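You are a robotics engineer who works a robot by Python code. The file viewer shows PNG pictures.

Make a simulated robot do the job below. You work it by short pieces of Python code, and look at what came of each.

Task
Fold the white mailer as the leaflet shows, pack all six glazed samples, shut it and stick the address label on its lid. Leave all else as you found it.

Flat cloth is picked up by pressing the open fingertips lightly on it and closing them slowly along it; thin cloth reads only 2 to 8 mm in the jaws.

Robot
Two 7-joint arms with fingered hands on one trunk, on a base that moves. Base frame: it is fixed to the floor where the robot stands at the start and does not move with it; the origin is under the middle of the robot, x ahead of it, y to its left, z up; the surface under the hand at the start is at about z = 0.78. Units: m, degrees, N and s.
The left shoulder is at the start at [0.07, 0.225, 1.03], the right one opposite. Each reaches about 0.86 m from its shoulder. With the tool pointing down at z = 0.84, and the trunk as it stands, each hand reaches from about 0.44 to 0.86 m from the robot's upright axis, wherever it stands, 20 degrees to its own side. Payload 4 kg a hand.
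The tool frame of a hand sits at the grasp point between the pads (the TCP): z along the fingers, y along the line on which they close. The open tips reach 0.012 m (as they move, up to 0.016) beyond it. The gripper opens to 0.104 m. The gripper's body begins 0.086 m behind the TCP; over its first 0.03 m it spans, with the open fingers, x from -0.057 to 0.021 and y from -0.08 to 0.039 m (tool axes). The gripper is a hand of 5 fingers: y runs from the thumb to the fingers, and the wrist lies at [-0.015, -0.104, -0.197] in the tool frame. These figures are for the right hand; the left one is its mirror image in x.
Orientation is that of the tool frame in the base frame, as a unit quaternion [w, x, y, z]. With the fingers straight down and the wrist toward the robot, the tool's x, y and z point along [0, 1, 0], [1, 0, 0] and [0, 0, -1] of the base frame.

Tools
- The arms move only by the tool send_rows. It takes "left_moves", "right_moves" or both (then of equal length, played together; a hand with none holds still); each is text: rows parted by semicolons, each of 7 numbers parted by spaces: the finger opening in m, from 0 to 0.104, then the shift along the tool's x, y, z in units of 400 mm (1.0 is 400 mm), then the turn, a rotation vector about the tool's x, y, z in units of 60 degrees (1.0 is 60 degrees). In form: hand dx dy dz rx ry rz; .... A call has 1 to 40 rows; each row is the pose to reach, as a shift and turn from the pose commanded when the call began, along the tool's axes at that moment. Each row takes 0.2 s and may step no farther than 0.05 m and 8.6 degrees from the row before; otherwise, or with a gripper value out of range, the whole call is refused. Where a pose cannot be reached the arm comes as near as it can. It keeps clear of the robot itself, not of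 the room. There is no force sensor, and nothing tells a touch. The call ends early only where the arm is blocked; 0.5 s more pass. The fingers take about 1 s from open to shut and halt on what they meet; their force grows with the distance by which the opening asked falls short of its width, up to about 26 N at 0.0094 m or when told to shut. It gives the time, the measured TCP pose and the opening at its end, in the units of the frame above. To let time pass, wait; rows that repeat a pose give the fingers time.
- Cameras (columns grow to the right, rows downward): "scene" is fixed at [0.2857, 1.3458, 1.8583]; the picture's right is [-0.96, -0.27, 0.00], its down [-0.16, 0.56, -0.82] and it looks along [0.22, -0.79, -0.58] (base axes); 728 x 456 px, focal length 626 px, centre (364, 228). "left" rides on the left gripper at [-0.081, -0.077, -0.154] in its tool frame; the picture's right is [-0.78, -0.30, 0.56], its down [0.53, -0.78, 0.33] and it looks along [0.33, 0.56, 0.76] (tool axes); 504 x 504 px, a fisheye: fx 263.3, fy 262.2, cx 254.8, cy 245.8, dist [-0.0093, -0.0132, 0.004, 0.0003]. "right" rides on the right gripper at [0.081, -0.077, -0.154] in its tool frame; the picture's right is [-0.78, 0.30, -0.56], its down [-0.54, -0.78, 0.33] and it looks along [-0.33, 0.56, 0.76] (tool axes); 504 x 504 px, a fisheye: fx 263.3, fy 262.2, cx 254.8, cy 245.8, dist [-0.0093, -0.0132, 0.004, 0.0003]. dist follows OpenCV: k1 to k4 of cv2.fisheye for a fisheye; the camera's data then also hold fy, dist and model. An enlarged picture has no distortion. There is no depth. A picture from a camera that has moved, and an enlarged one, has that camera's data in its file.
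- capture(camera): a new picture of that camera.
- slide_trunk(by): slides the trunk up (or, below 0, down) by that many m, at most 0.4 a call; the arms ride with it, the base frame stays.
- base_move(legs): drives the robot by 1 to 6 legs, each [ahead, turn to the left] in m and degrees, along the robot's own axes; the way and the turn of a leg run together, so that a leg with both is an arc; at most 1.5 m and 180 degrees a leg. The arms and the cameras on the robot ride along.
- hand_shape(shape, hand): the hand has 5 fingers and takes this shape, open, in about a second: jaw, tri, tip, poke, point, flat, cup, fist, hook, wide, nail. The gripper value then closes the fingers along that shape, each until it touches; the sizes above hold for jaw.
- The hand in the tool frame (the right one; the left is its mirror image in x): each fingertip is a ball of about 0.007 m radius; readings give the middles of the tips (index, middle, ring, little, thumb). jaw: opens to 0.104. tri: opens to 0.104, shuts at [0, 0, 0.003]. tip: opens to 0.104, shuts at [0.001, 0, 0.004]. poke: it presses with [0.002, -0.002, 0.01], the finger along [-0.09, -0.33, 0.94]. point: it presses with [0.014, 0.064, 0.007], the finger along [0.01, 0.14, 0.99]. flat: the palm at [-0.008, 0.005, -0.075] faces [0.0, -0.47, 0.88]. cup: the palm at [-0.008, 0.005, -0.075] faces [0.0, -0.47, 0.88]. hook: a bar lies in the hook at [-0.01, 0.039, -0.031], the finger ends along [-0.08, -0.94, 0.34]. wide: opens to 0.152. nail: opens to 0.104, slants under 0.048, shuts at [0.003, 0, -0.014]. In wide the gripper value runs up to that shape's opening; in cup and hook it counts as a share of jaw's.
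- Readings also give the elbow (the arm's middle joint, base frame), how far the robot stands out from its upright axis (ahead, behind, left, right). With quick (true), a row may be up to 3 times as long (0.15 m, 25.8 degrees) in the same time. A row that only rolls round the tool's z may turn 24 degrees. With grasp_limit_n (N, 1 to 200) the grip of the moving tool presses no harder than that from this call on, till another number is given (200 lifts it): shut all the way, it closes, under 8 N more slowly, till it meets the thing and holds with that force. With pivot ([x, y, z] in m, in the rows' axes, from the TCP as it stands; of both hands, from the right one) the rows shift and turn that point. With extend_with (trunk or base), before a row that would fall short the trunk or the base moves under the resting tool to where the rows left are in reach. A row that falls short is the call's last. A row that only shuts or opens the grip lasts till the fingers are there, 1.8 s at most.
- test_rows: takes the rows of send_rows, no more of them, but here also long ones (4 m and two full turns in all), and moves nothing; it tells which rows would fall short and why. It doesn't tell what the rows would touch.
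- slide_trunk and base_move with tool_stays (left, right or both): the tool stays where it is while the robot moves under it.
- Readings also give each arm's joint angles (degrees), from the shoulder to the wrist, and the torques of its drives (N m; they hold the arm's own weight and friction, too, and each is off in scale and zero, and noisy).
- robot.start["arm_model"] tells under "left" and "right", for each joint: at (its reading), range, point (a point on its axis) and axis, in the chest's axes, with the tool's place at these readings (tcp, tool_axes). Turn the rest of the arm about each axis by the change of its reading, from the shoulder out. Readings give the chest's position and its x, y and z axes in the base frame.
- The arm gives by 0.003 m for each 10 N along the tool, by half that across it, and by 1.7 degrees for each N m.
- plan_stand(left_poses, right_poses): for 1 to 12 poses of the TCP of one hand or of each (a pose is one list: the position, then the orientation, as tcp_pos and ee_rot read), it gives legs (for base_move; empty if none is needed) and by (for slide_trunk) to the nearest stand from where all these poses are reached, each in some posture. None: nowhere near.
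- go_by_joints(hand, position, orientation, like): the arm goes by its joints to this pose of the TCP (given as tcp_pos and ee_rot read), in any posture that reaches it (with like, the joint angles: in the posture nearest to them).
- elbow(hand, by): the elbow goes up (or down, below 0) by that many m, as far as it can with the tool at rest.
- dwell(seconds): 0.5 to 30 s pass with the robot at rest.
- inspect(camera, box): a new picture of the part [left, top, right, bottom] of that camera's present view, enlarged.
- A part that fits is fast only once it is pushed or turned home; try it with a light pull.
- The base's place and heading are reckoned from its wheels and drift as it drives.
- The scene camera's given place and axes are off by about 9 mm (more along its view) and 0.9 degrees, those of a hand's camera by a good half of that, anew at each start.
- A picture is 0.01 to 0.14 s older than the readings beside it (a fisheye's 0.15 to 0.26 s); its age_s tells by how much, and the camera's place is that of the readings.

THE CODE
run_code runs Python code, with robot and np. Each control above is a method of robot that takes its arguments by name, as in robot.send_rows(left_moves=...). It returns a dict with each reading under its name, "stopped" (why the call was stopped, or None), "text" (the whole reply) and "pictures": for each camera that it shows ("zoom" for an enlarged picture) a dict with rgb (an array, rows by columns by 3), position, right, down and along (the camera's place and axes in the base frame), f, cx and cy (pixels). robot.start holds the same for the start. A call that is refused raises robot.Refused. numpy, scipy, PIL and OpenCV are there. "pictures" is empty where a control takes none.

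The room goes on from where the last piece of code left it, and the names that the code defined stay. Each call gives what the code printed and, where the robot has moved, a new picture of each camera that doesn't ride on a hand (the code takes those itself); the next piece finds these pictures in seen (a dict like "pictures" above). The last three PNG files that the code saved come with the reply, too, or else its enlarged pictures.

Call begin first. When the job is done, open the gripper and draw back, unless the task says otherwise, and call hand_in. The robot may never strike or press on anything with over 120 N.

Request:
begin()

```text
The code runs in /workdir/runs/start0.
t: 0.0
left_tcp_pos: [0.5125, 0.1577, 1.0688]
left_ee_rot: [0.001, 0.707, 0.707, 0.0]
left_finger_gap: 0.1035
left_shape: jaw
left_fingertips: [[-0.0058, 0.0582, 0.0037], [0.0114, 0.0584, 0.0043], [0.0277, 0.0596, -0.0003], [0.0432, 0.0573, -0.0187], [0.0003, -0.0589, 0.0026]]
left_joint angles: [94.2, 34.9, -49.5, 106.7, 68.2, -115.2, 57.3]
left_joint torques: [13.73, 1.44, 6.24, -1.18, -0.64, 0.28, 0.45]
left_elbow: [0.3504, 0.3979, 1.0651]
right_tcp_pos: [0.4926, -0.3848, 1.0384]
right_ee_rot: [0.0, 0.707, 0.707, 0.0]
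right_finger_gap: 0.1037
right_shape: jaw
right_fingertips: [[0.0059, 0.0587, 0.0034], [-0.0113, 0.0597, 0.0036], [-0.0281, 0.0587, 0.0007], [-0.0427, 0.0571, -0.0198], [-0.0005, -0.059, 0.0018]]
right_joint angles: [-3.7, 119.4, 20.0, 106.0, 106.6, -61.7, 27.2]
right_joint torques: [7.91, 11.15, 6.23, -3.97, -0.4, 0.62, -0.01]
right_elbow: [0.0946, -0.5092, 1.1959]
trunk travel left (down, up): [-0.525, 0.415]
robot x, y, heading: [0.0027, 0.0009, -0.0]
stands out: [0.588, 0.27, 0.479, 0.587]
chest position: [0.0004, 0.0003, 1.0297]
chest axes: [[1.0, 0.0, -0.0002], [0.0, 1.0, 0.0001], [0.0002, -0.0001, 1.0]]
at 0 s; pictures: scene
```

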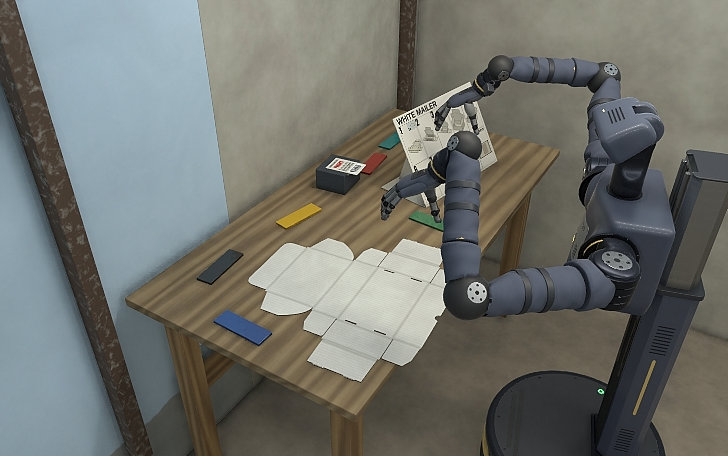

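```python
from PIL import Image
import numpy as np, json
def save(p,name):
    Image.fromarray(np.asarray(p['rgb']).astype('uint8')).save(name)
print({k:v for k,v in robot.start.items() if k not in('pictures','text')})
r=robot.inspect(camera='scene',box=[380,70,510,210]); save(r['pictures']['zoom'],'a.png')
r=robot.capture(camera='left'); save(r['pictures']['left'],'l.png'); print(r['text'])
r=robot.capture(camera='right'); save(r['pictures']['right'],'r.png')
print({k:v for k,v in r['pictures']['right'].items() if k!='rgb'})
```

```text
{'stopped': None, 't': 0.0, 'left_tcp_pos': [0.5125, 0.1577, 1.0688], 'left_ee_rot': [0.001, 0.707, 0.707, 0.0], 'left_finger_gap': 0.1035, 'left_shape': 'jaw', 'left_fingertips': [[-0.0058, 0.0582, 0.0037], [0.0114, 0.0584, 0.0043], [0.0277, 0.0596, -0.0003], [0.0432, 0.0573, -0.0187], [0.0003, -0.0589, 0.0026]], 'left_joint angles': [94.2, 34.9, -49.5, 106.7, 68.2, -115.2, 57.3], 'left_joint torques': [13.73, 1.44, 6.24, -1.18, -0.64, 0.28, 0.45], 'left_elbow': [0.3504, 0.3979, 1.0651], 'right_tcp_pos': [0.4926, -0.3848, 1.0384], 'right_ee_rot': [0.0, 0.707, 0.707, 0.0], 'right_finger_gap': 0.1037, 'right_shape': 'jaw', 'right_fingertips': [[0.0059, 0.0587, 0.0034], [-0.0113, 0.0597, 0.0036], [-0.0281, 0.0587, 0.0007], [-0.0427, 0.0571, -0.0198], [-0.0005, -0.059, 0.0018]], 'right_joint angles': [-3.7, 119.4, 20.0, 106.0, 106.6, -61.7, 27.2], 'right_joint torques': [7.91, 11.15, 6.23, -3.97, -0.4, 0.62, -0.01], 'right_elbow': [0.0946, -0.5092, 1.1959], 'trunk travel left (down, up)': [-0.525, 0.415], 'robot x, y, heading': [0.0027, 0.0009, -0.0], 'stands out': [0.588, 0.27, 0.479, 0.587], 'chest position': [0.0004, 0.0003, 1.0297], 'chest axes': [[1.0, 0.0, -0.0002], [0.0, 1.0, 0.0001], [0.0002, -0.0001, 1.0]], 'arm_model': {'left': {'at':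 [94.24, 34.85, -49.51, 106.68, 68.2, -115.17, 57.32], 'range': [[-66.0, 170.0], [-23.0, 147.0], [-147.0, 147.0], [2.0, 144.0], [-164.0, 164.0], [-115.0, 115.0], [-172.0, 172.0]], 'point': [[0.0698, 0.1551, 0.0001], [0.0698, 0.2251, 0.0001], [0.1509, 0.2817, 0.0061], [0.3476, 0.4012, 0.0337], [0.3788, 0.333, 0.1016], [0.4071, 0.1724, 0.2352], [0.4402, 0.1724, 0.1913]], 'axis': [[0.0, -1.0, 0.0001], [-0.0741, 0.0001, 0.9973], [-0.8184, -0.5714, -0.0607], [0.4263, -0.5329, -0.7309], [-0.1342, 0.7618, -0.6338], [-0.6722, -0.5399, -0.5066], [-0.6019, 0.0, 0.7986]], 'slides': [False, False, False, False, False, False, False], 'tcp': [0.5116, 0.1574, 0.038], 'tool_axes': [[0.0, 1.0, 0.0], [1.0, 0.0, 0.0001], [0.0001, 0.0, -1.0]]}, 'right': {'at': [-3.71, 119.41, 20.01, 106.03, 106.6, -61.67, 27.16], 'range': [[-66.0, 170.0], [-23.0, 147.0], [-147.0, 147.0], [2.0, 144.0], [-164.0, 164.0], [-115.0, 115.0], [-172.0, 172.0]], 'point': [[0.0698, -0.1549, 0.0001], [0.0698, -0.2249, 0.0001], [0.073, -0.3112, 0.0486], [0.0994, -0.509, 0.1666], [0.1957, -0.4849, 0.1864], [0.3877, -0.4002, 0.2059], [0.4208, -0.4001, 0.162]], 'axis': [[0.0, -1.0, 0.0001], [-0.9979, 0.0, 0.0645], [0.0317, -0.8711, 0.4901], [-0.2887, 0.4615, 0.8389], [0.9109, 0.4022, 0.0923], [0.3649, -0.8896, 0.2745], [0.6018, 0.0004, -0.7987]], 'slides': [False, False, False, False, False, False, False], 'tcp': [0.4921, -0.3851, 0.0087], 'tool_axes': [[-0.0004, 1.0, 0.0003], [1.0, 0.0004, 0.0], [0.0, 0.0003, -1.0]]}}}
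taken
{'position': array([ 0.4155, -0.3055,  1.1922]), 'right': array([ 0.2959, -0.7765,  0.5563]), 'down': array([-0.7759, -0.5352, -0.3343]), 'along': array([ 0.5572, -0.3326, -0.7609]), 'f': 263.3, 'cx': 254.8, 'cy': 245.8, 'fy': 262.2, 'dist': array([-0.0093, -0.0132,  0.004 ,  0.0003]), 'model': 'fisheye', 'age_s': 0.183}
at 0 s; pictures: a.png, l.png, r.png
```

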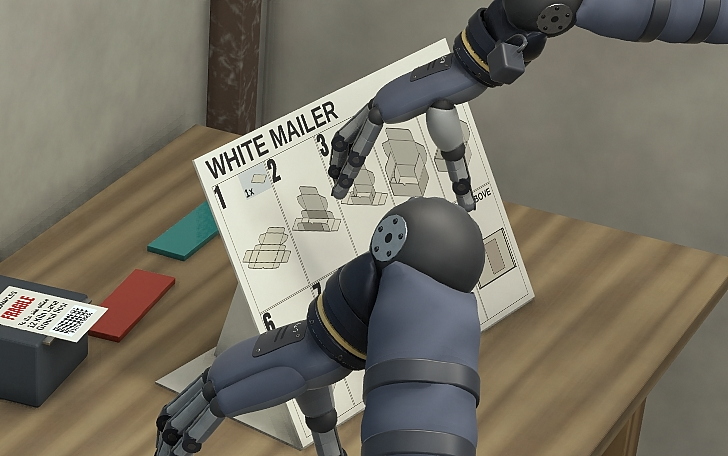

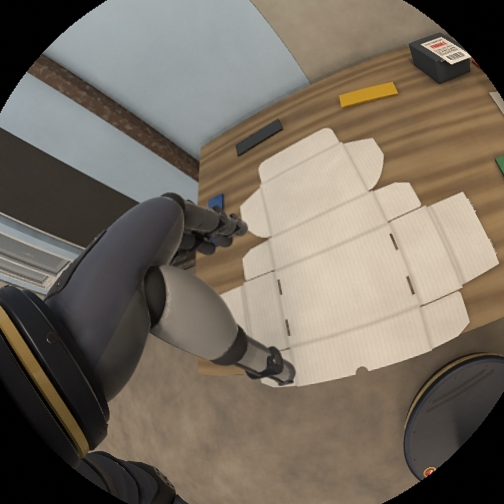

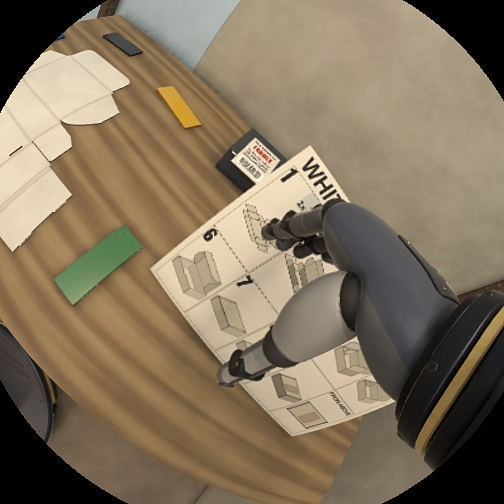

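```python
from scipy.spatial.transform import Rotation as Rot
import cv2, time
np.set_printoptions(precision=4,suppress=True,linewidth=150)
S={'last':robot.start}
def q2R(q): return Rot.from_quat([q[1],q[2],q[3],q[0]]).as_matrix()
def R2q(R):
    q=Rot.from_matrix(R).as_quat(); return [float(q[3]),float(q[0]),float(q[1]),float(q[2])]
def upd(r):
    if 'left_tcp_pos' in r: S['last']=r
    if r.get('stopped'): print('STOPPED',r['stopped'])
    return r
def pose(h):
    r=S['last']; return np.array(r[h+'_tcp_pos']),q2R(r[h+'_ee_rot'])
G={'left':0.104,'right':0.104}
def interp(p0,R0,wps,g0,step,astep):
    out=[];p,R,g=p0,R0,g0
    for w in wps:
        p1=np.array(w[0],float) if w[0] is not None else p; R1=w[1] if len(w)>1 and w[1] is not None else R
        g1=w[2] if len(w)>2 and w[2] is not None else g
        rv=Rot.from_matrix(R.T@R1).as_rotvec()
        n=max(1,int(np.ceil(max(np.linalg.norm(p1-p)/step,np.degrees(np.linalg.norm(rv))/astep)-1e-6)))
        for i in range(1,n+1):
            out.append((p+(p1-p)*i/n,R@Rot.from_rotvec(rv*i/n).as_matrix(),g1))
        p,R,g=p1,R1,g1
    return out
def rowtxt(p0,R0,seq):
    rows=[]
    for p,R,g in seq:
        d=R0.T@(p-p0)/0.4; rv=np.degrees(Rot.from_matrix(R0.T@R).as_rotvec())/60
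        rows.append('%.4f '%g+' '.join('%.5f'%v for v in list(d)+list(rv)))
    return '; '.join(rows)
CMD={h:pose(h) for h in('left','right')}
def sync(h): CMD[h]=pose(h)
def play(seqs,verbose=True,**kw):
    n=max(len(s) for s in seqs.values())
    seqs={h:list(s)+[s[-1]]*(n-len(s)) for h,s in seqs.items()}
    for i in range(0,n,40):
        a={h+'_moves':rowtxt(*CMD[h],s[i:i+40]) for h,s in seqs.items()}
        r=upd(robot.send_rows(**a,**kw))
        bad=bool(r.get('stopped'))
        for h,s in seqs.items():
            e=s[i:i+40][-1]; CMD[h]=(e[0],e[1]); G[h]=e[2]
            p,R=pose(h); err=p-e[0]; ae=np.degrees(Rot.from_matrix(R@e[1].T).magnitude())
            if verbose and (i+40>=n or bad): print(h,'at',p,'err',err,'aerr %.1f'%ae,'gap',r[h+'_finger_gap'],'t',r['t'])
            if bad: sync(h)
        if bad:
            print(r['text'][:600]); break
    return r
def mv(h,*wps,step=0.04,astep=8,**kw):
    return play({h:interp(*CMD[h],wps,G[h],step,astep)},**kw)
def mv2(wl,wr,step=0.04,astep=8,**kw):
    return play({'left':interp(*CMD['left'],wl,G['left'],step,astep),'right':interp(*CMD['right'],wr,G['right'],step,astep)},**kw)
def test(h,*wps):
    seq=interp(*CMD[h],wps,G[h],0.1,20)
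    r=robot.test_rows(**{h+'_moves':rowtxt(*CMD[h],seq)}); print(r['text'])
def Rz(a): return Rot.from_euler('z',a,degrees=True).as_matrix()
def Ry(a): return Rot.from_euler('y',a,degrees=True).as_matrix()
def Rx(a): return Rot.from_euler('x',a,degrees=True).as_matrix()
RD=np.array([[0,1,0],[1,0,0],[0,0,-1.]]).T
def cap(c,name=None):
    p=robot.capture(camera=c)['pictures'][c]
    if name: save(p,name)
    return p
def zoom(c,box,name=None):
    p=robot.inspect(camera=c,box=[int(b) for b in box])['pictures']['zoom']
    if name: save(p,name)
    return p
def ray(p,u,v):
    x=(u-p['cx'])/p['f']; y=(v-p['cy'])/p.get('fy',p['f'])
    if p.get('model')=='fisheye':
        td=np.hypot(x,y); k=p['dist']; t=td
        for _ in range(10): t=td/(1+k[0]*t**2+k[1]*t**4+k[2]*t**6+k[3]*t**8)
        s=np.sin(t)/max(td,1e-9); d=np.array([x*s,y*s,np.cos(t)])
    else: d=np.array([x,y,1.])
    d=d[0]*np.array(p['right'])+d[1]*np.array(p['down'])+d[2]*np.array(p['along'])
    return np.array(p['position']),d/np.linalg.norm(d)
def onz(p,u,v,z=0.78):
    o,d=ray(p,u,v); return o+d*(z-o[2])/d[2]
def proj(p,X):
    X=np.atleast_2d(X)-np.array(p['position'])
    x=X@np.array(p['right']);y=X@np.array(p['down']);z=X@np.array(p['along'])
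    if p.get('model')=='fisheye':
        r=np.hypot(x,y);t=np.arctan2(r,z);k=p['dist'];td=t*(1+k[0]*t**2+k[1]*t**4+k[2]*t**6+k[3]*t**8)
        s=td/np.maximum(r,1e-9); x=x*s;y=y*s
    else: x=x/z;y=y/z
    return np.stack([p['cx']+p['f']*x,p['cy']+p.get('fy',p['f'])*y],1)
def tri(*obs):
    A=np.zeros((3,3));b=np.zeros(3);rs=[ray(*o) for o in obs]
    for o,d in rs:
        M=np.eye(3)-np.outer(d,d);A+=M;b+=M@o
    X=np.linalg.solve(A,b)
    return X,[float(np.linalg.norm(np.cross(X-o,d))) for o,d in rs]
sc0=robot.start['pictures']['scene']
print({k:v for k,v in sc0.items() if k!='rgb'})
for n,(u,v) in dict(blue=(243,327),black=(220,266),yellow=(299,215),red=(374,162),teal=(390,141),green=(428,220),disp=(338,185),tabA=(127,300),tabB=(358,415),tabC=(560,151),tabD=(396,110),leafL=(434,208),leafR=(497,161),base=(378,300)).items(): print(n,onz(sc0,u,v))
```

```text
{'position': array([0.2857, 1.3458, 1.8583]), 'right': array([-0.9631, -0.2691,  0.    ]), 'down': array([-0.1558,  0.5575, -0.8154]), 'along': array([ 0.2194, -0.7854, -0.5788]), 'f': 626.4, 'cx': 364.0, 'cy': 228.0, 'age_s': 0.099}
blue [0.866  0.3625 0.78  ]
black [1.026 0.162 0.78 ]
yellow [ 0.9047 -0.1301  0.78  ]
red [ 0.768  -0.5103  0.78  ]
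teal [ 0.7514 -0.6785  0.78  ]
green [ 0.519  -0.2099  0.78  ]
disp [ 0.8427 -0.3299  0.78  ]
tabA [1.193  0.3525 0.78  ]
tabB [0.5245 0.5374 0.78  ]
tabC [ 0.1442 -0.768   0.78  ]
tabD [ 0.7918 -0.9472  0.78  ]
leafL [ 0.5134 -0.2797  0.78  ]
leafR [ 0.355  -0.6331  0.78  ]
base [0.5743 0.1796 0.78  ]
at 0 s; pictures: none, as the robot has not moved
```

```python
test('right',([0.36,-0.46,1.12],Rz(0)@Ry(-20)@RD))
mv('right',([0.36,-0.46,1.12],Rz(0)@Ry(-20)@RD))
p=cap('right','r.png')
```

```text
every row is in reach
right fingertips at the last pose, as now bent (base frame): [[0.415, -0.455, 1.137], [0.417, -0.472, 1.136], [0.415, -0.489, 1.14], [0.407, -0.504, 1.157], [0.305, -0.461, 1.098]]
right at [ 0.3569 -0.4608  1.1182] err [-0.0031 -0.0008 -0.0018] aerr 0.3 gap 0.1036 t 1.5
at 2 s; pictures: scene, r.png
```

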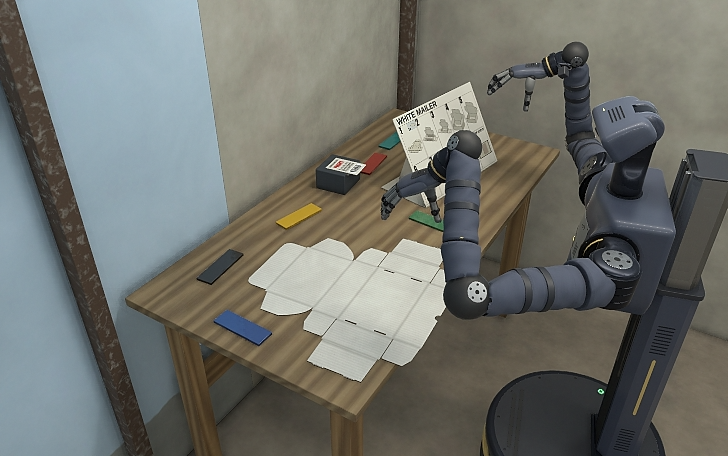

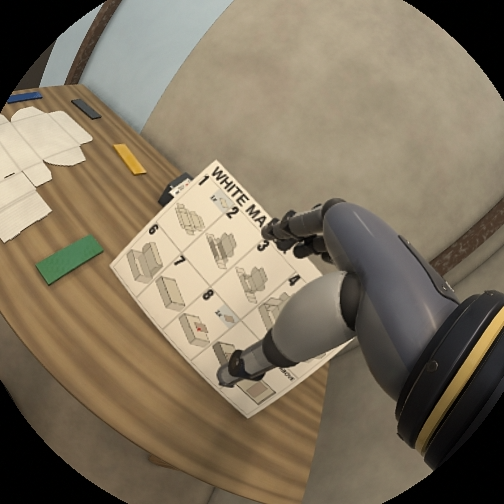

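```python
mv('left',([0.42,0.42,1.10],RD))
mv('right',([0.33,-0.58,1.08],Rz(-5)@Ry(-20)@RD))
p=cap('right','r.png')
zoom('scene',[385,75,505,215],'a.png')
zoom('right',[40,100,300,360],'b.png')
```

```text
left at [0.4197 0.4213 1.1011] err [-0.0003  0.0013  0.0011] aerr 0.3 gap 0.1035 t 3.4
right at [ 0.33   -0.5791  1.0791] err [ 0.      0.0009 -0.0009] aerr 0.2 gap 0.1037 t 4.8
at 5 s; pictures: scene, r.png, a.png, b.png
```

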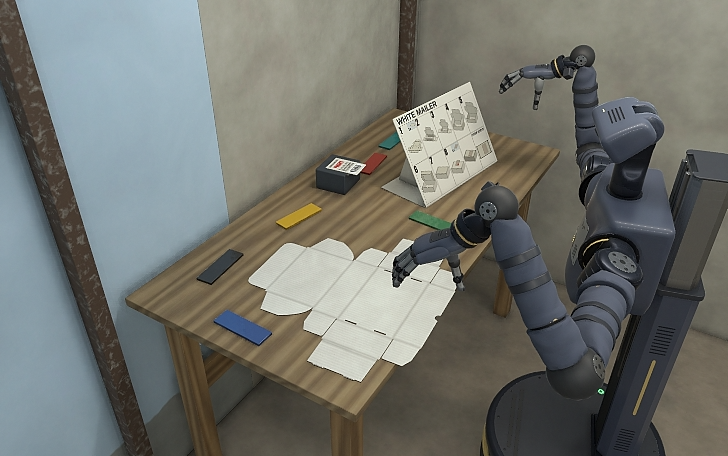

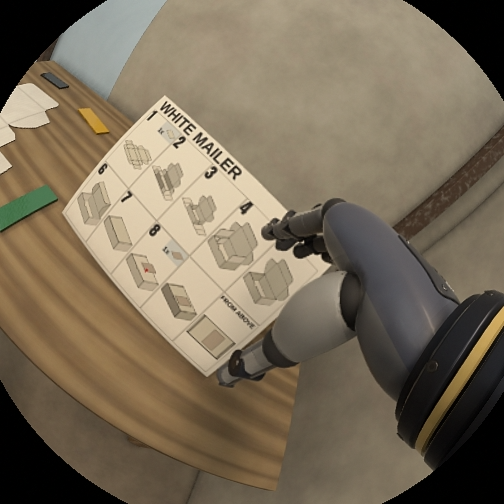

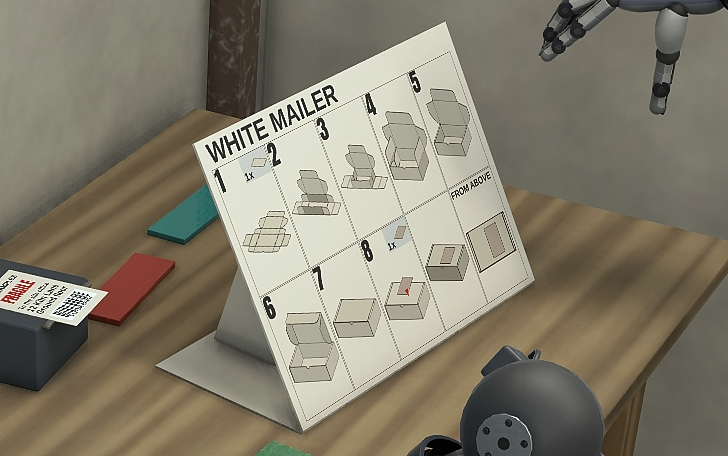

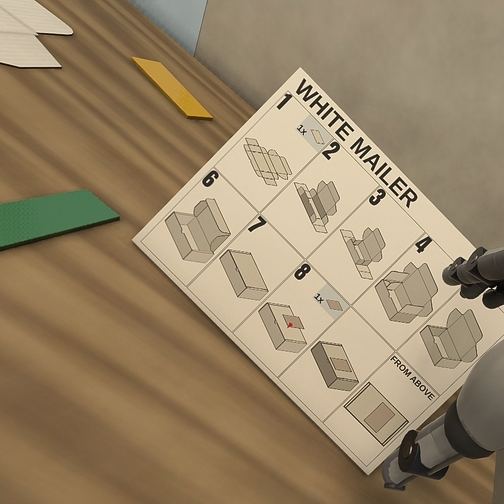

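```python
cs=[(137,152),(168,178),(201,211),(235,243),(270,280),(94,201),(118,232),(143,268),(180,300),(211,335)]
ims=[]
for u,v in cs:
    z=zoom('right',[u-38,v-38,u+38,v+38]); ims.append(Image.fromarray(z['rgb']).rotate(38,Image.BICUBIC))
def sheet(ims,name,cols=3):
    w,h=ims[0].size; rows=(len(ims)+cols-1)//cols
    o=Image.new('RGB',(w*cols,h*rows))
    for i,m in enumerate(ims): o.paste(m,((i%cols)*w,(i//cols)*h))
    o.save(name)
sheet(ims[:4],'a.png',2); sheet(ims[4:8],'b.png',2); sheet(ims[8:],'c.png',2)
```

```text
at 5 s; pictures: a.png, b.png, c.png
```

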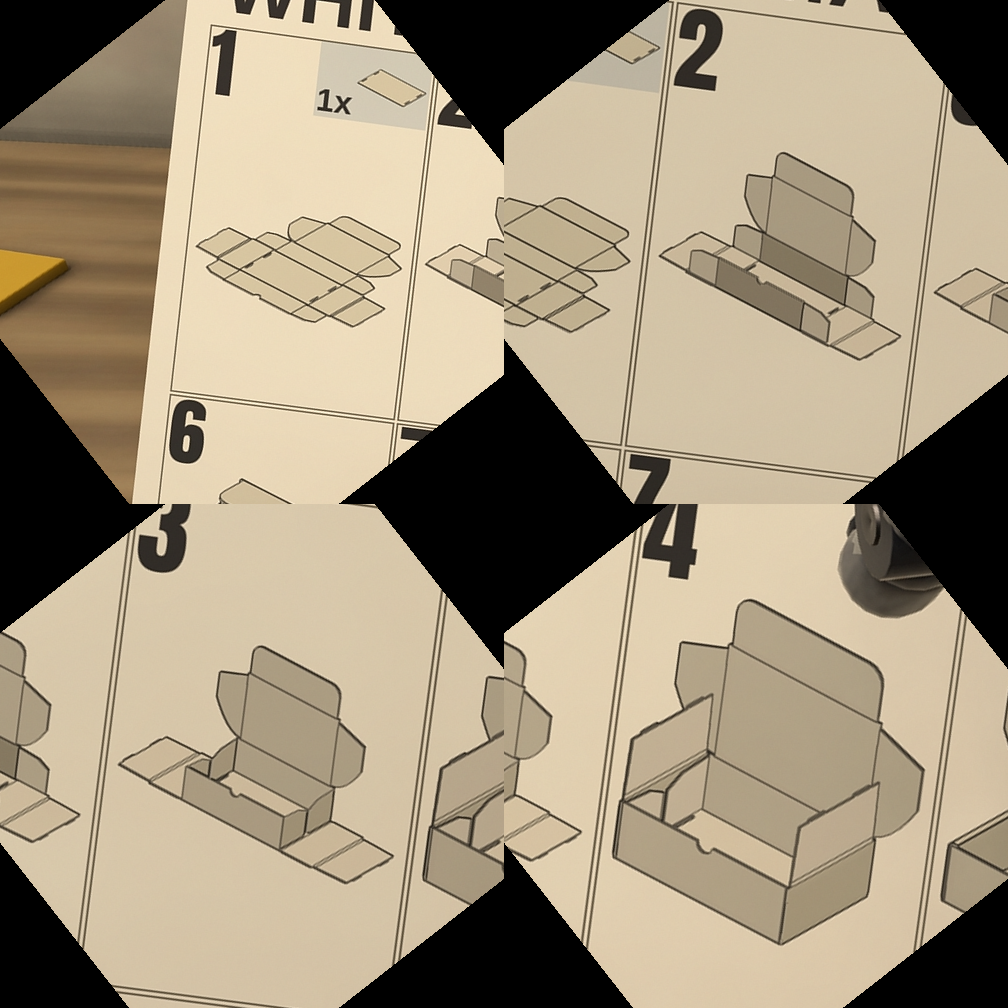

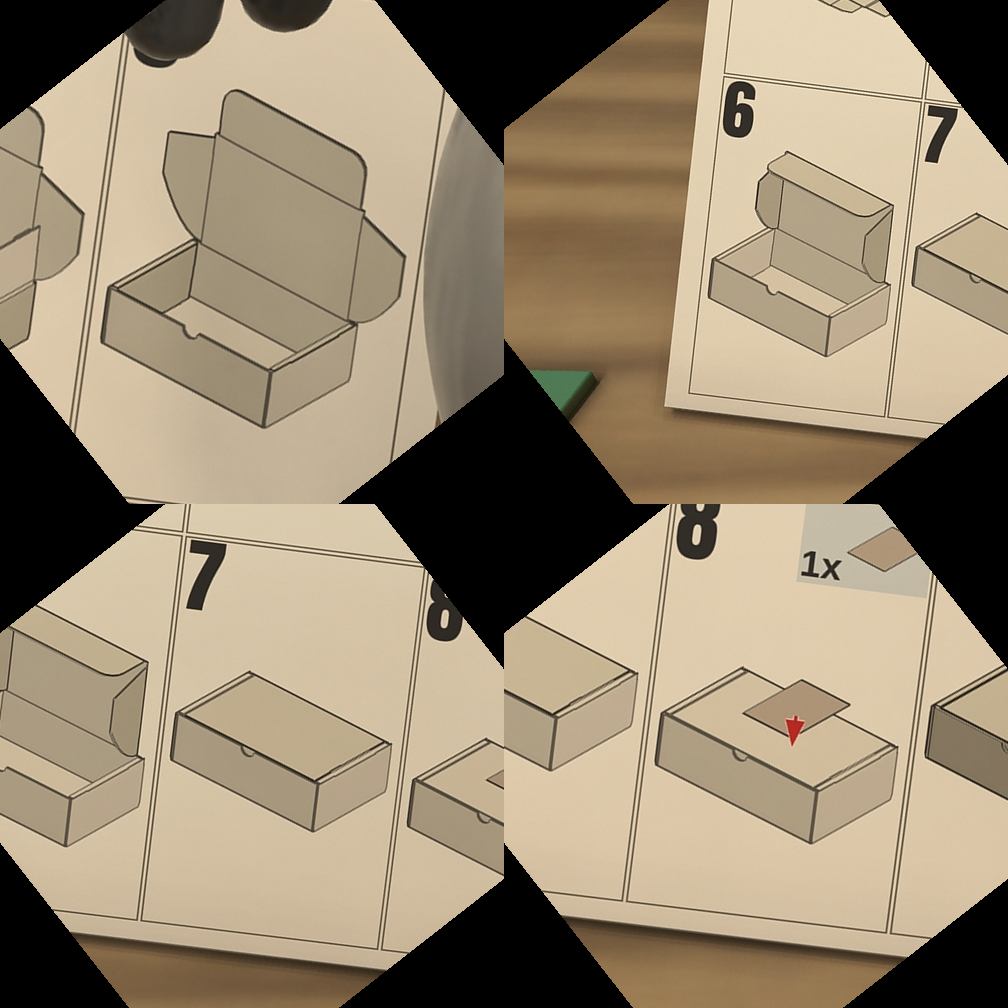

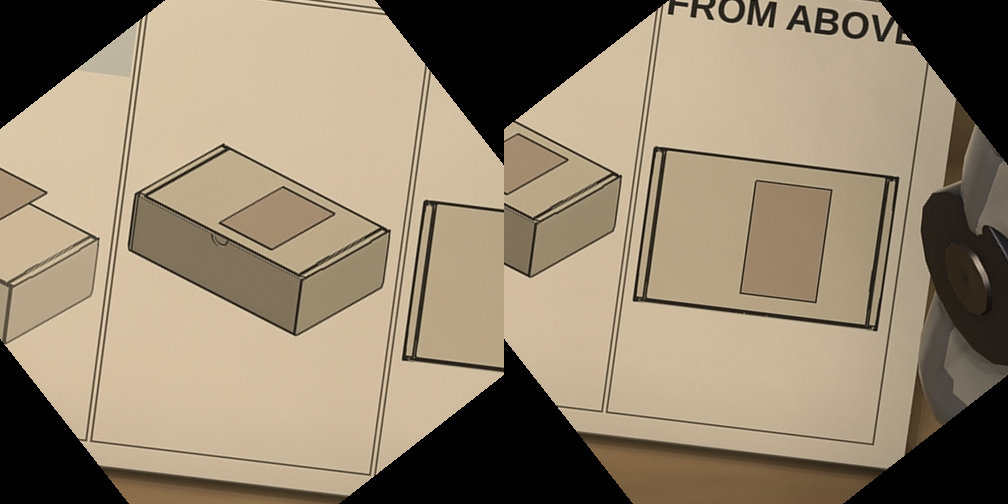

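```python
mv('left',([0.40,0.52,1.14],RD))
z1=zoom('scene',[230,220,480,390],'a.png')
z2=zoom('scene',[300,130,410,200],'b.png')
pl=cap('left','l.png')
```

```text
left at [0.4002 0.5187 1.1411] err [ 0.0002 -0.0013  0.0011] aerr 0.3 gap 0.1035 t 6.0
at 6 s; pictures: scene, a.png, b.png, l.png
```

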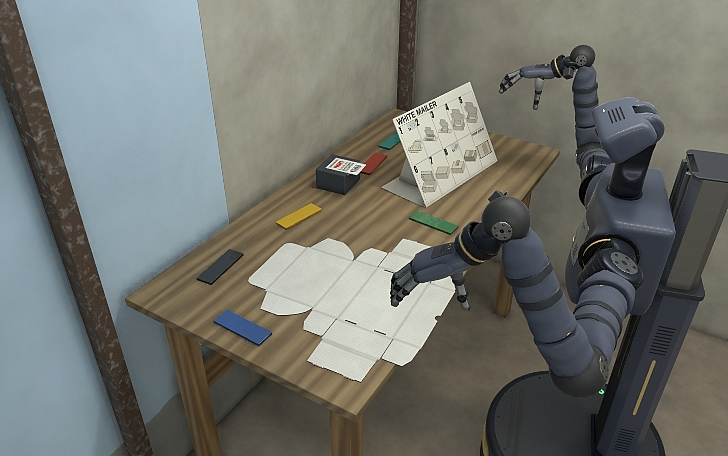

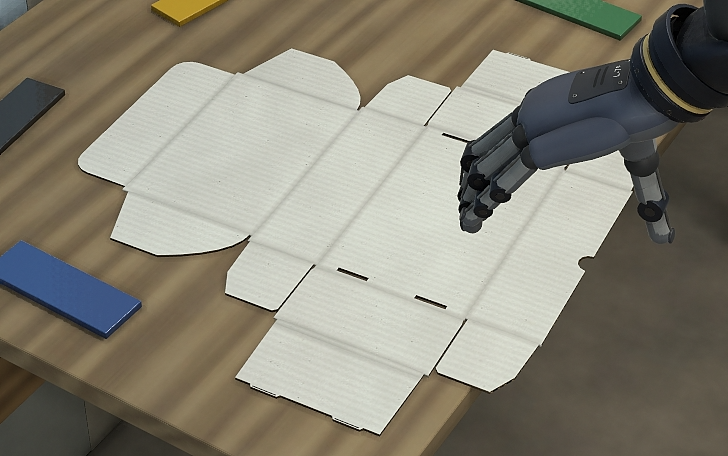

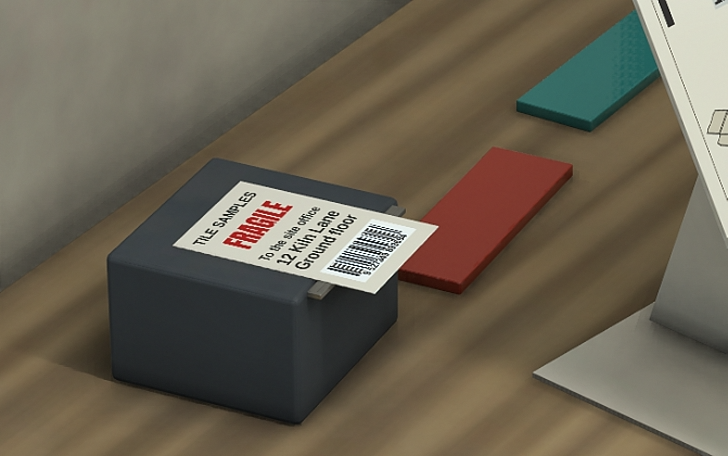

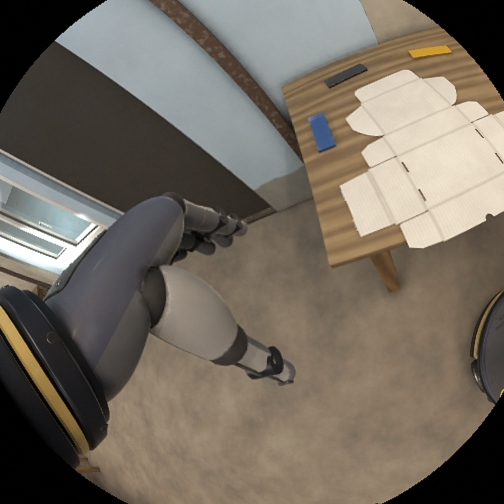

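```python
def ortho(p,O,ang,xr,yr,z,res=0.001,name=None,grid=0.05):
    # frame u (ahead, rotated by ang), v (left). image: up=+u, left=+v
    us=np.arange(xr[1],xr[0],-res); vs=np.arange(yr[1],yr[0],-res)
    U,V=np.meshgrid(us,vs,indexing='ij'); R=Rz(ang)
    X=np.stack([U.ravel(),V.ravel(),np.zeros(U.size)],1)@R.T+np.array([O[0],O[1],z])
    uv=proj(p,X).astype('float32')-0.5
    im=cv2.remap(np.asarray(p['rgb']),uv[:,0].reshape(U.shape),uv[:,1].reshape(U.shape),cv2.INTER_CUBIC)
    if grid:
        ov=im.copy()
        for u in np.arange(np.ceil(xr[0]/grid)*grid,xr[1],grid):
            y=int(round((xr[1]-u)/res)); cv2.line(ov,(0,y),(im.shape[1],y),(0,0,255),1); cv2.putText(im,'%d'%round(u*1000),(2,y-2),0,0.4,(255,0,0),1); cv2.putText(ov,'%d'%round(u*1000),(2,y-2),0,0.4,(255,0,0),1)
        for v in np.arange(np.ceil(yr[0]/grid)*grid,yr[1],grid):
            x=int(round((yr[1]-v)/res)); cv2.line(ov,(x,0),(x,im.shape[0]),(0,0,255),1); cv2.putText(im,'%d'%round(v*1000),(x+2,12),0,0.4,(255,0,0),1); cv2.putText(ov,'%d'%round(v*1000),(x+2,12),0,0.4,(255,0,0),1)
        im=cv2.addWeighted(im,0.75,ov,0.25,0)
    if name: Image.fromarray(im).save(name)
    return im
mv2([([0.52,0.33,1.12],Rz(-15)@RD)],[([0.33,-0.40,1.15],Rz(0)@RD),([0.50,-0.06,1.12],Rz(0)@RD)])
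pl1=cap('left'); pr1=cap('right')
sheet([Image.fromarray(pl1['rgb']),Image.fromarray(pr1['rgb'])],'a.png',2)
ortho(pl1,(0,0),0,(0.35,1.0),(-0.2,0.5),0.783,0.0008,'b.png');ortho(pr1,(0,0),0,(0.35,1.0),(-0.2,0.5),0.783,0.0008,'c.png');
```

```text
left at [0.5208 0.3299 1.1187] err [ 0.0008 -0.0001 -0.0013] aerr 0.1 gap 0.1035 t 9.7
right at [ 0.4828 -0.0936  1.1247] err [-0.0172 -0.0336  0.0047] aerr 0.3 gap 0.1037 t 9.7
at 10 s; pictures: scene, a.png, b.png, c.png
```

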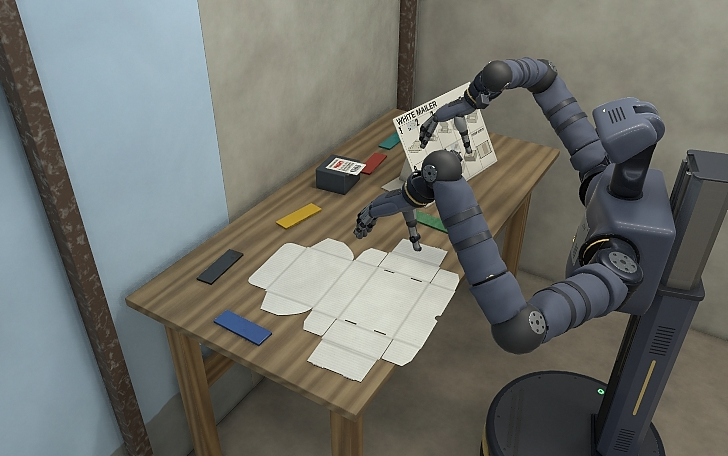

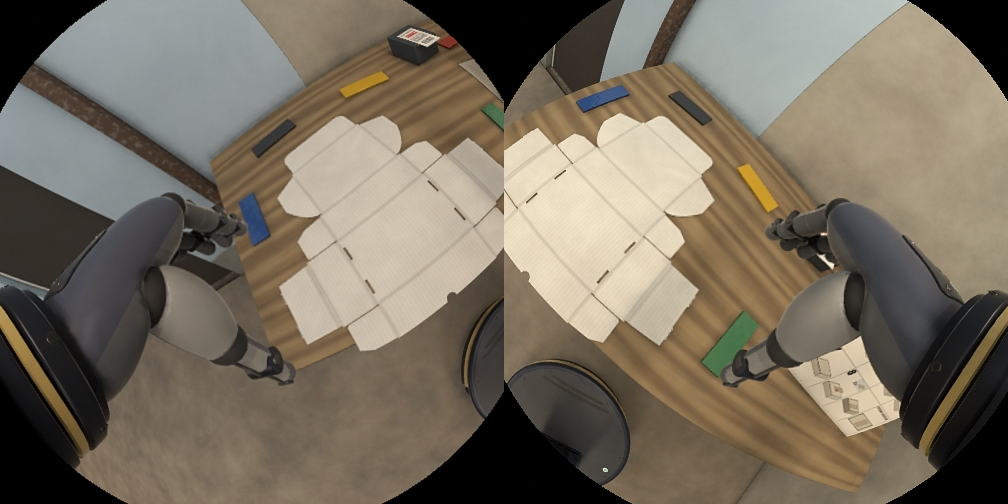

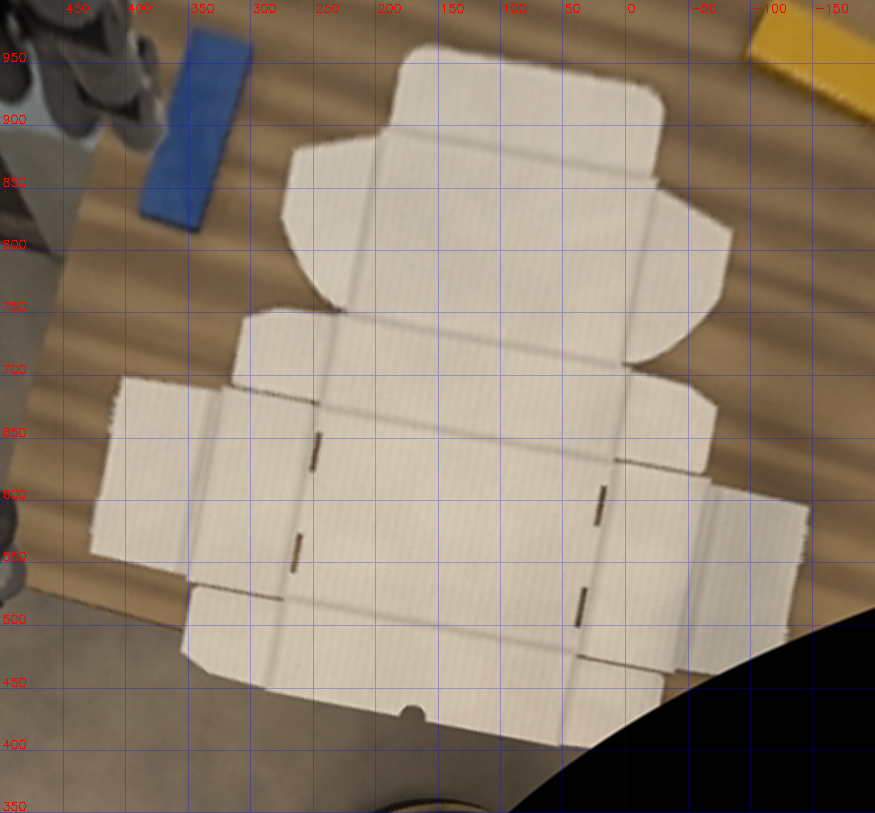

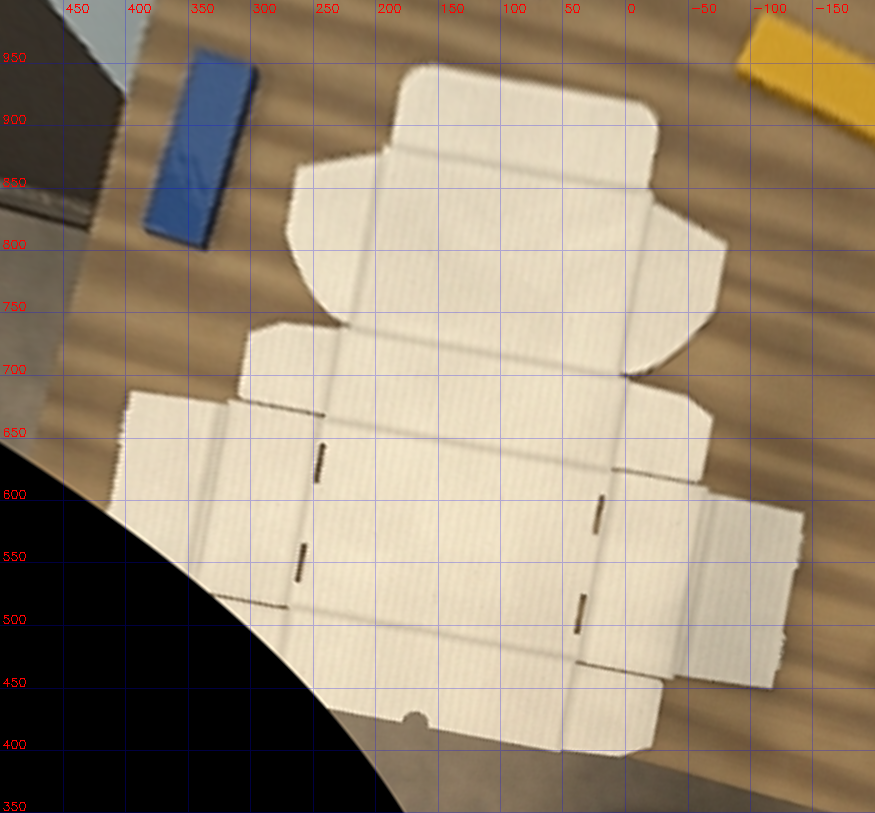

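```python
print(S['last']['text'])
AM=robot.start['arm_model']
def fk(h,q,full=False):
    m=AM[h]; R=np.eye(3); t=np.zeros(3); pts=[];axs=[]
    for i in range(7):
        a=R@np.array(m['axis'][i]); a/=np.linalg.norm(a); p=R@np.array(m['point'][i])+t
        pts.append(p);axs.append(a)
        th=np.radians(q[i]-m['at'][i]); K=np.array([[0,-a[2],a[1]],[a[2],0,-a[0]],[-a[1],a[0],0]])
        Ri=np.eye(3)+np.sin(th)*K+(1-np.cos(th))*K@K
        R=Ri@R; t=Ri@(t-p)+p
    P=R@np.array(m['tcp'])+t; Rt=R@np.array(m['tool_axes']).T
    return (P,Rt,np.array(pts),np.array(axs)) if full else (P,Rt)
def chest():
    r=S['last']; return np.array(r['chest position']),np.array(r['chest axes']).T
def ik(h,p,R,q0=None,ch=None,it=60,margin=3):
    c,C=ch or chest(); p=C.T@(np.array(p)-c); R=C.T@R
    rg=np.array(AM[h]['range'],float); lo=rg[:,0]+margin; hi=rg[:,1]-margin; mid=rg.mean(1); half=(rg[:,1]-rg[:,0])/2
    q=np.array(S['last'][h+'_joint angles'] if q0 is None else q0,float)
    for k in range(it):
        P,Rt,pts,axs=fk(h,q,True)
        e=np.r_[p-P,0.3*Rot.from_matrix(R@Rt.T).as_rotvec()]
        J=np.vstack([np.cross(axs,P-pts).T,0.3*axs.T])
        W=np.ones(7)
        for _ in range(2):
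            Jw=J*W; Jp=Jw.T@np.linalg.inv(Jw@Jw.T+1e-4*np.eye(6))
            g=-((q-mid)/half)**7*0.1 if k<it-10 else np.zeros(7)
            dq=np.degrees(Jp@e+(np.eye(7)-Jp@Jw)@(g*W))
            W=np.where(((q<=lo+1e-6)&(dq<0))|((q>=hi-1e-6)&(dq>0)),0,W)
        dq*=min(1,15/max(np.abs(dq).max(),1e-9)); q=np.clip(q+dq,lo,hi)
    P,Rt,pts,axs=fk(h,q,True)
    return q,np.linalg.norm(p-P),np.degrees(Rot.from_matrix(R@Rt.T).magnitude()),pts@C.T+c
for h in('left','right'):
    P,R=fk(h,S['last'][h+'_joint angles']); c,C=chest(); print(C@P+c,pose(h)[0])
def play(seqs,verbose=True,**kw):
    n=max(len(s) for s in seqs.values())
    seqs={h:list(s)+[s[-1]]*(n-len(s)) for h,s in seqs.items()}
    for i in range(0,n,40):
        a={h+'_moves':rowtxt(*CMD[h],s[i:i+40]) for h,s in seqs.items()}
        r=upd(robot.send_rows(**a,**kw))
        bad=bool(r.get('stopped'))
        for h,s in seqs.items():
            e=s[i:i+40][-1]; CMD[h]=(e[0],e[1]); G[h]=e[2]
            p,R=pose(h); err=p-e[0]; ae=np.degrees(Rot.from_matrix(R@e[1].T).magnitude())
            if np.linalg.norm(err)>0.012 or ae>4: bad=True
            if bad or (verbose and i+40>=n): print(h,'at',p,'err',err,'aerr %.1f'%ae,'gap',r[h+'_finger_gap'],'t',r['t'],'q',r[h+'_joint angles'])
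        if bad:
            for h in seqs: sync(h)
            print(r['text'][-500:]); raise RuntimeError('move fell short')
    return r
sync('right')
```

```text
t: 9.7
left_tcp_pos: [0.5208, 0.3299, 1.1187]
left_ee_rot: [0.0, 0.793, 0.609, 0.001]
left_finger_gap: 0.1035
left_shape: jaw
left_fingertips: [[-0.0058, 0.0582, 0.0037], [0.0114, 0.0584, 0.0043], [0.0277, 0.0596, -0.0003], [0.0432, 0.0573, -0.0187], [0.0003, -0.0589, 0.0026]]
left_joint angles: [106.5, 58.2, -58.4, 90.8, 87.6, -100.5, 18.1]
left_joint torques: [10.94, -0.5, 6.39, -0.84, -0.31, 0.65, 0.48]
left_elbow: [0.252, 0.4951, 1.0943]
right_tcp_pos: [0.4828, -0.0936, 1.1247]
right_ee_rot: [0.002, 0.706, 0.708, 0.001]
right_finger_gap: 0.1037
right_shape: jaw
right_fingertips: [[0.0059, 0.0587, 0.0034], [-0.0113, 0.0597, 0.0036], [-0.0281, 0.0587, 0.0007], [-0.0427, 0.0571, -0.0198], [-0.0005, -0.059, 0.0018]]
right_joint angles: [-46.6, 146.8, 89.9, 100.9, 95.7, -92.2, 67.7]
right_joint torques: [12.86, 0.48, 4.83, -3.98, -0.75, 0.28, -0.03]
right_elbow: [0.281, -0.389, 1.2284]
right hand out of reach, approached as far as the arm can: row 15 (row 15: joint 2 at its end (1 is at the shoulder); short by 0.039 m and 0.0 degrees)
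left joints allow a turn about the tool's z of: [80.0, -120.0]
right joints allow a turn about the tool's z of: [0.0, -90.0]
trunk travel left (down, up): [-0.525, 0.415]
robot x, y, heading: [0.0026, 0.0009, -0.0]
stands out: [0.599, 0.27, 0.572, 0.452]
chest position: [0.0004, 0.0001, 1.0305]
chest axes: [[1.0, -0.0001, 0.0006], [0.0001, 1.0, -0.0002], [-0.0006, 0.0002, 1.0]]
[0.5217 0.3299 1.1189] [0.5208 0.3299 1.1187]
[ 0.4832 -0.0945  1.1245] [ 0.4828 -0.0936  1.1247]
at 10 s; pictures: none, as the robot has not moved
```

```python
def lookbox(c,X,half=None,pad=10):
    p=cap(c); uv=proj(p,np.array(X)); W,H=p['rgb'].shape[1],p['rgb'].shape[0]
    lo=np.maximum(uv.min(0)-pad,0); hi=np.minimum(uv.max(0)+pad,[W,H])
    if half: m=uv.mean(0); lo=np.maximum(m-half,0); hi=np.minimum(m+half,[W,H])
    return p,zoom(c,[lo[0],lo[1],hi[0],hi[1]])
CAL=[]
def grab(h):
    p=cap(h); CAL.append(dict(h=h,p=p,pose=pose(h))); 
    for X in ([0.58,0.27,0.783],[0.54,0.01,0.783],[0.8,0.1,0.783]):
        u,v=proj(p,np.array(X))[0]
        if 30<u<474 and 30<v<474:
            CAL.append(dict(h=h,p=zoom(h,[max(0,u-90),max(0,v-90),min(504,u+90),min(504,v+90)]),pose=pose(h)))
t0=time.time()
grab('left');grab('right'); print(time.time()-t0)
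Ls=[([0.56,0.25,1.0],Rz(-15)@RD),([0.58,0.26,0.98],Rz(-65)@RD),([0.66,0.20,1.0],Rz(25)@RD),([0.50,0.24,1.02],Rz(10)@Ry(-25)@RD),([0.5,0.40,1.0],Rz(-20)@RD)]
Rs=[([0.52,-0.02,1.0],Rz(5)@RD),([0.58,0.0,0.98],Rz(55)@RD),([0.66,0.03,1.0],Rz(-10)@RD),([0.48,0.0,1.02],Rz(10)@Ry(-25)@RD)]
for h,ls in(('left',Ls),('right',Rs)):
    for p,R in ls: print(h,ik(h,p,R)[:3])
```

```text
5.439663410186768
left (array([ 98.5607,  56.7509, -71.0668, 102.577 ,  81.2606, -82.7287,  30.9357]), np.float64(1.0007415106216802e-16), np.float64(2.2193582053881854e-14))
left (array([ 90.6511,  50.9542, -63.9236,  79.0646, 106.8134, -85.7935, -33.5926]), np.float64(2.0014830212433605e-16), np.float64(1.5620640058796005e-14))
left (array([107.9156,  31.9345, -88.5981,  79.023 ,  67.8301, -91.3237,  69.1129]), np.float64(9.437916079723832e-17), np.float64(1.7282286493438402e-14))
left (array([104.7112,  63.0383, -77.2093, 135.3531,  51.8399, -92.4202,  76.6028]), np.float64(2.19536777917256e-16), np.float64(2.1845178952866444e-14))
left (array([ 91.6074,  78.1639, -61.4079, 101.1203,  93.8437, -82.6213,   4.231 ]), np.float64(1.796423213795642e-16), np.float64(8.840880328625821e-15))
right (array([-63.    , 144.    , 102.2729, 113.2994,  73.6595, -88.8633,  74.2925]), np.float64(0.10286806177127131), np.float64(14.458091100384056))
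right (array([-63.    , 144.    ,  77.0127,  97.4153, 107.9663, -48.302 ,   5.9354]), np.float64(0.04573378720578666), np.float64(5.558711634310298))
right (array([-63.    , 144.    ,  76.9491, 102.4679,  73.2932, -64.0579,  81.5413]), np.float64(0.12955190904877567), np.float64(15.72826070788746))
right (array([-63.    , 144.    ,  99.0546, 131.0225,  52.3379, -86.1976,  85.6528]), np.float64(0.07421174563128409), np.float64(9.425805126187733))
at 10 s; pictures: 039_zoom.png, 040_zoom.png, 041_zoom.png
```

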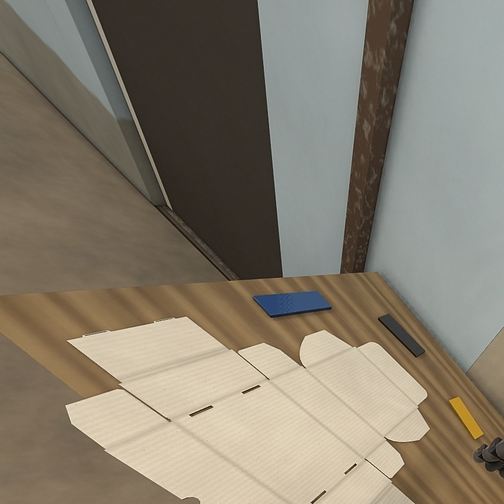

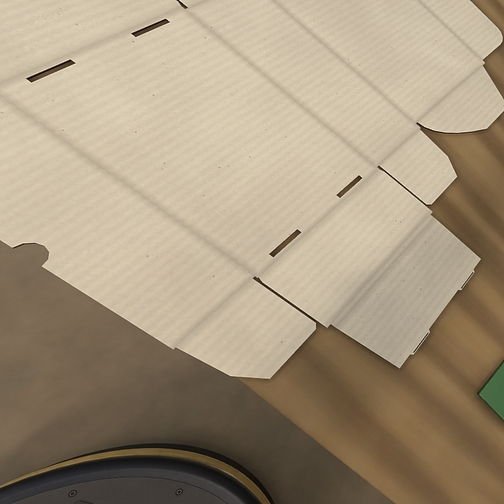

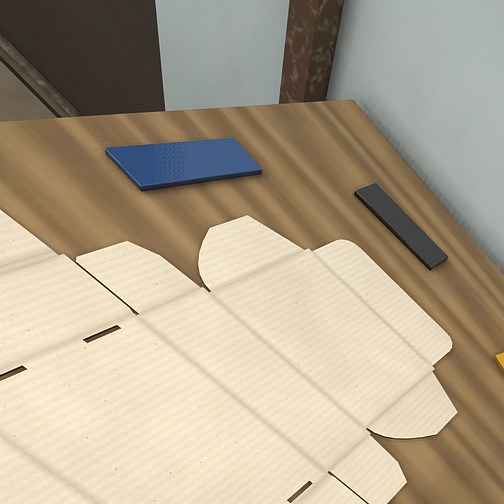

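```python
seeds=[[100,55,-70,100,80,-85,30],[30,40,-30,100,60,-60,30],[10,20,0,100,0,-60,0],[40,30,-40,90,120,-40,-20],[0,90,0,100,100,-60,30],[40,30,-30,90,-60,60,120],[40,30,-30,90,-100,60,-120]]
def marg(h,q):
    rg=np.array(AM[h]['range']); return np.minimum(q-rg[:,0],rg[:,1]-q).min()
def bestik(h,p,R,ch=None,show=False):
    out=[]
    for s in seeds:
        q,e,a,pts=ik(h,p,R,s,ch)
        if e<1e-3 and a<0.3: out.append((marg(h,q),q,pts[3]))
    out.sort(key=lambda x:-x[0])
    if show:
        for o in out: print('  ',round(o[0]),np.round(o[1]),o[2])
    return out
for hz in (1.03,1.15,1.25,1.35):
    ch=(np.array([0,0,hz]),np.eye(3))
    print('chest',hz)
    for p,R in (([0.52,0,0.8],RD),([0.42,0,0.78],Ry(-50)@RD),([0.52,-0.15,0.8],Rz(90)@RD),([0.52,-0.2,0.8],Rz(90)@Ry(-45)@RD),([0.7,-0.1,0.8],Rz(90)@Ry(-45)@RD),([0.8,0,0.8],RD),([0.62,0,0.85],Rz(150)@RD)):
        o=bestik('right',p,R,ch); print(p,(round(o[0][0]),np.round(o[0][1]),o[0][2]) if o else None)
```

```text
chest 1.03
[0.52, 0, 0.8] (30, array([  89.,   21.,  -95.,  109., -130.,   85.,  -89.]), array([ 0.3855, -0.3229,  1.0237]))
[0.42, 0, 0.78] (17, array([ 22.,  19., -80., 127., -61., -91.,  69.]), array([ 0.1905, -0.3114,  0.7347]))
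[0.52, -0.15, 0.8] (44, array([ 73.,  47., -71.,  94., 106., -71., -49.]), array([ 0.2991, -0.4541,  0.965 ]))
[0.52, -0.2, 0.8] (34, array([ 37.,  45., -29.,  76., -47.,  81.,  97.]), array([ 0.2272, -0.4508,  0.847 ]))
[0.7, -0.1, 0.8] None
[0.8, 0, 0.8] None
[0.62, 0, 0.85] None
chest 1.15
[0.52, 0, 0.8] (33, array([ 69.,  20., -93., 102.,  31., -82.,  89.]), array([ 0.3654, -0.3191,  1.0359]))
[0.42, 0, 0.78] (36, array([ -4.,  14., -61., 108., -81., -62.,  84.]), array([ 0.0557, -0.2891,  0.8261]))
[0.52, -0.15, 0.8] (54, array([ 62.,  45., -75.,  87., 102., -61., -58.]), array([ 0.2913, -0.443 ,  1.0374]))
[0.52, -0.2, 0.8] (30, array([ 34.,  37., -33.,  59., -50.,  85.,  80.]), array([ 0.2323, -0.4168,  0.9354]))
[0.7, -0.1, 0.8] None
[0.8, 0, 0.8] None
[0.62, 0, 0.85] None
chest 1.25
[0.52, 0, 0.8] (41, array([ 56.,  18., -92.,  91.,  19., -74.,  87.]), array([ 0.3337, -0.3061,  1.0682]))
[0.42, 0, 0.78] (31, array([ 18.,  17., -90.,  87., -70., -84., 108.]), array([ 0.167 , -0.3008,  0.9433]))
[0.52, -0.15, 0.8] (60, array([ 54.,  39., -77.,  76., 101., -55., -69.]), array([ 0.2891, -0.4174,  1.0946]))
[0.52, -0.2, 0.8] (21, array([ 40.,  25., -37.,  26., -53.,  94.,  60.]), array([ 0.2761, -0.356 ,  1.0274]))
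[0.7, -0.1, 0.8] None
[0.8, 0, 0.8] None
[0.62, 0, 0.85] None
chest 1.35
[0.52, 0, 0.8] (35, array([ 45.,  12., -91.,  73.,   9., -61.,  87.]), array([ 0.3011, -0.2765,  1.1196]))
[0.42, 0, 0.78] (30, array([ 15.,   7., -91.,  58., -76., -80., 128.]), array([ 0.1527, -0.2442,  1.0306]))
[0.52, -0.15, 0.8] (52, array([ 46.,  29., -75.,  56., 104., -52., -85.]), array([ 0.2878, -0.3683,  1.147 ]))
[0.52, -0.2, 0.8] None
[0.7, -0.1, 0.8] None
[0.8, 0, 0.8] None
[0.62, 0, 0.85] None
at 10 s; pictures: none, as the robot has not moved
```

```python
r=upd(robot.slide_trunk(by=0.12)); sync('left');sync('right')
r=upd(robot.base_move(legs=[[0,75],[0.245,0],[0,-86]])); sync('left');sync('right')
print(r['text'])
```

```text
t: 20.6
left_tcp_pos: [0.6339, 0.4581, 1.2393]
left_ee_rot: [-0.002, 0.851, 0.526, 0.0]
left_finger_gap: 0.1035
left_shape: jaw
left_fingertips: [[-0.0058, 0.0582, 0.0037], [0.0114, 0.0584, 0.0043], [0.0277, 0.0596, -0.0003], [0.0432, 0.0573, -0.0187], [0.0003, -0.0589, 0.0026]]
left_joint angles: [107.2, 58.2, -59.1, 90.6, 88.0, -100.4, 18.1]
left_joint torques: [11.49, -0.6, 6.27, -0.72, -0.25, 0.65, 0.39]
left_elbow: [0.4036, 0.6741, 1.2159]
right_tcp_pos: [0.5113, 0.0493, 1.2434]
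right_ee_rot: [-0.001, 0.774, 0.633, 0.001]
right_finger_gap: 0.1037
right_shape: jaw
right_fingertips: [[0.0059, 0.0587, 0.0034], [-0.0113, 0.0597, 0.0036], [-0.0281, 0.0587, 0.0007], [-0.0427, 0.0571, -0.0198], [-0.0005, -0.059, 0.0018]]
right_joint angles: [-45.6, 146.7, 88.6, 100.7, 96.8, -91.3, 67.5]
right_joint torques: [12.59, 1.45, 5.13, -4.39, -0.82, 0.15, 0.0]
right_elbow: [0.2473, -0.1982, 1.3483]
trunk travel left (down, up): [-0.644, 0.296]
robot x, y, heading: [0.0572, 0.2361, -11.8]
stands out: [0.6, 0.27, 0.572, 0.452]
chest position: [0.0568, 0.239, 1.1495]
chest axes: [[0.9796, -0.2008, -0.0001], [0.2008, 0.9796, -0.0005], [0.0002, 0.0005, 1.0]]
at 21 s; pictures: scene
```

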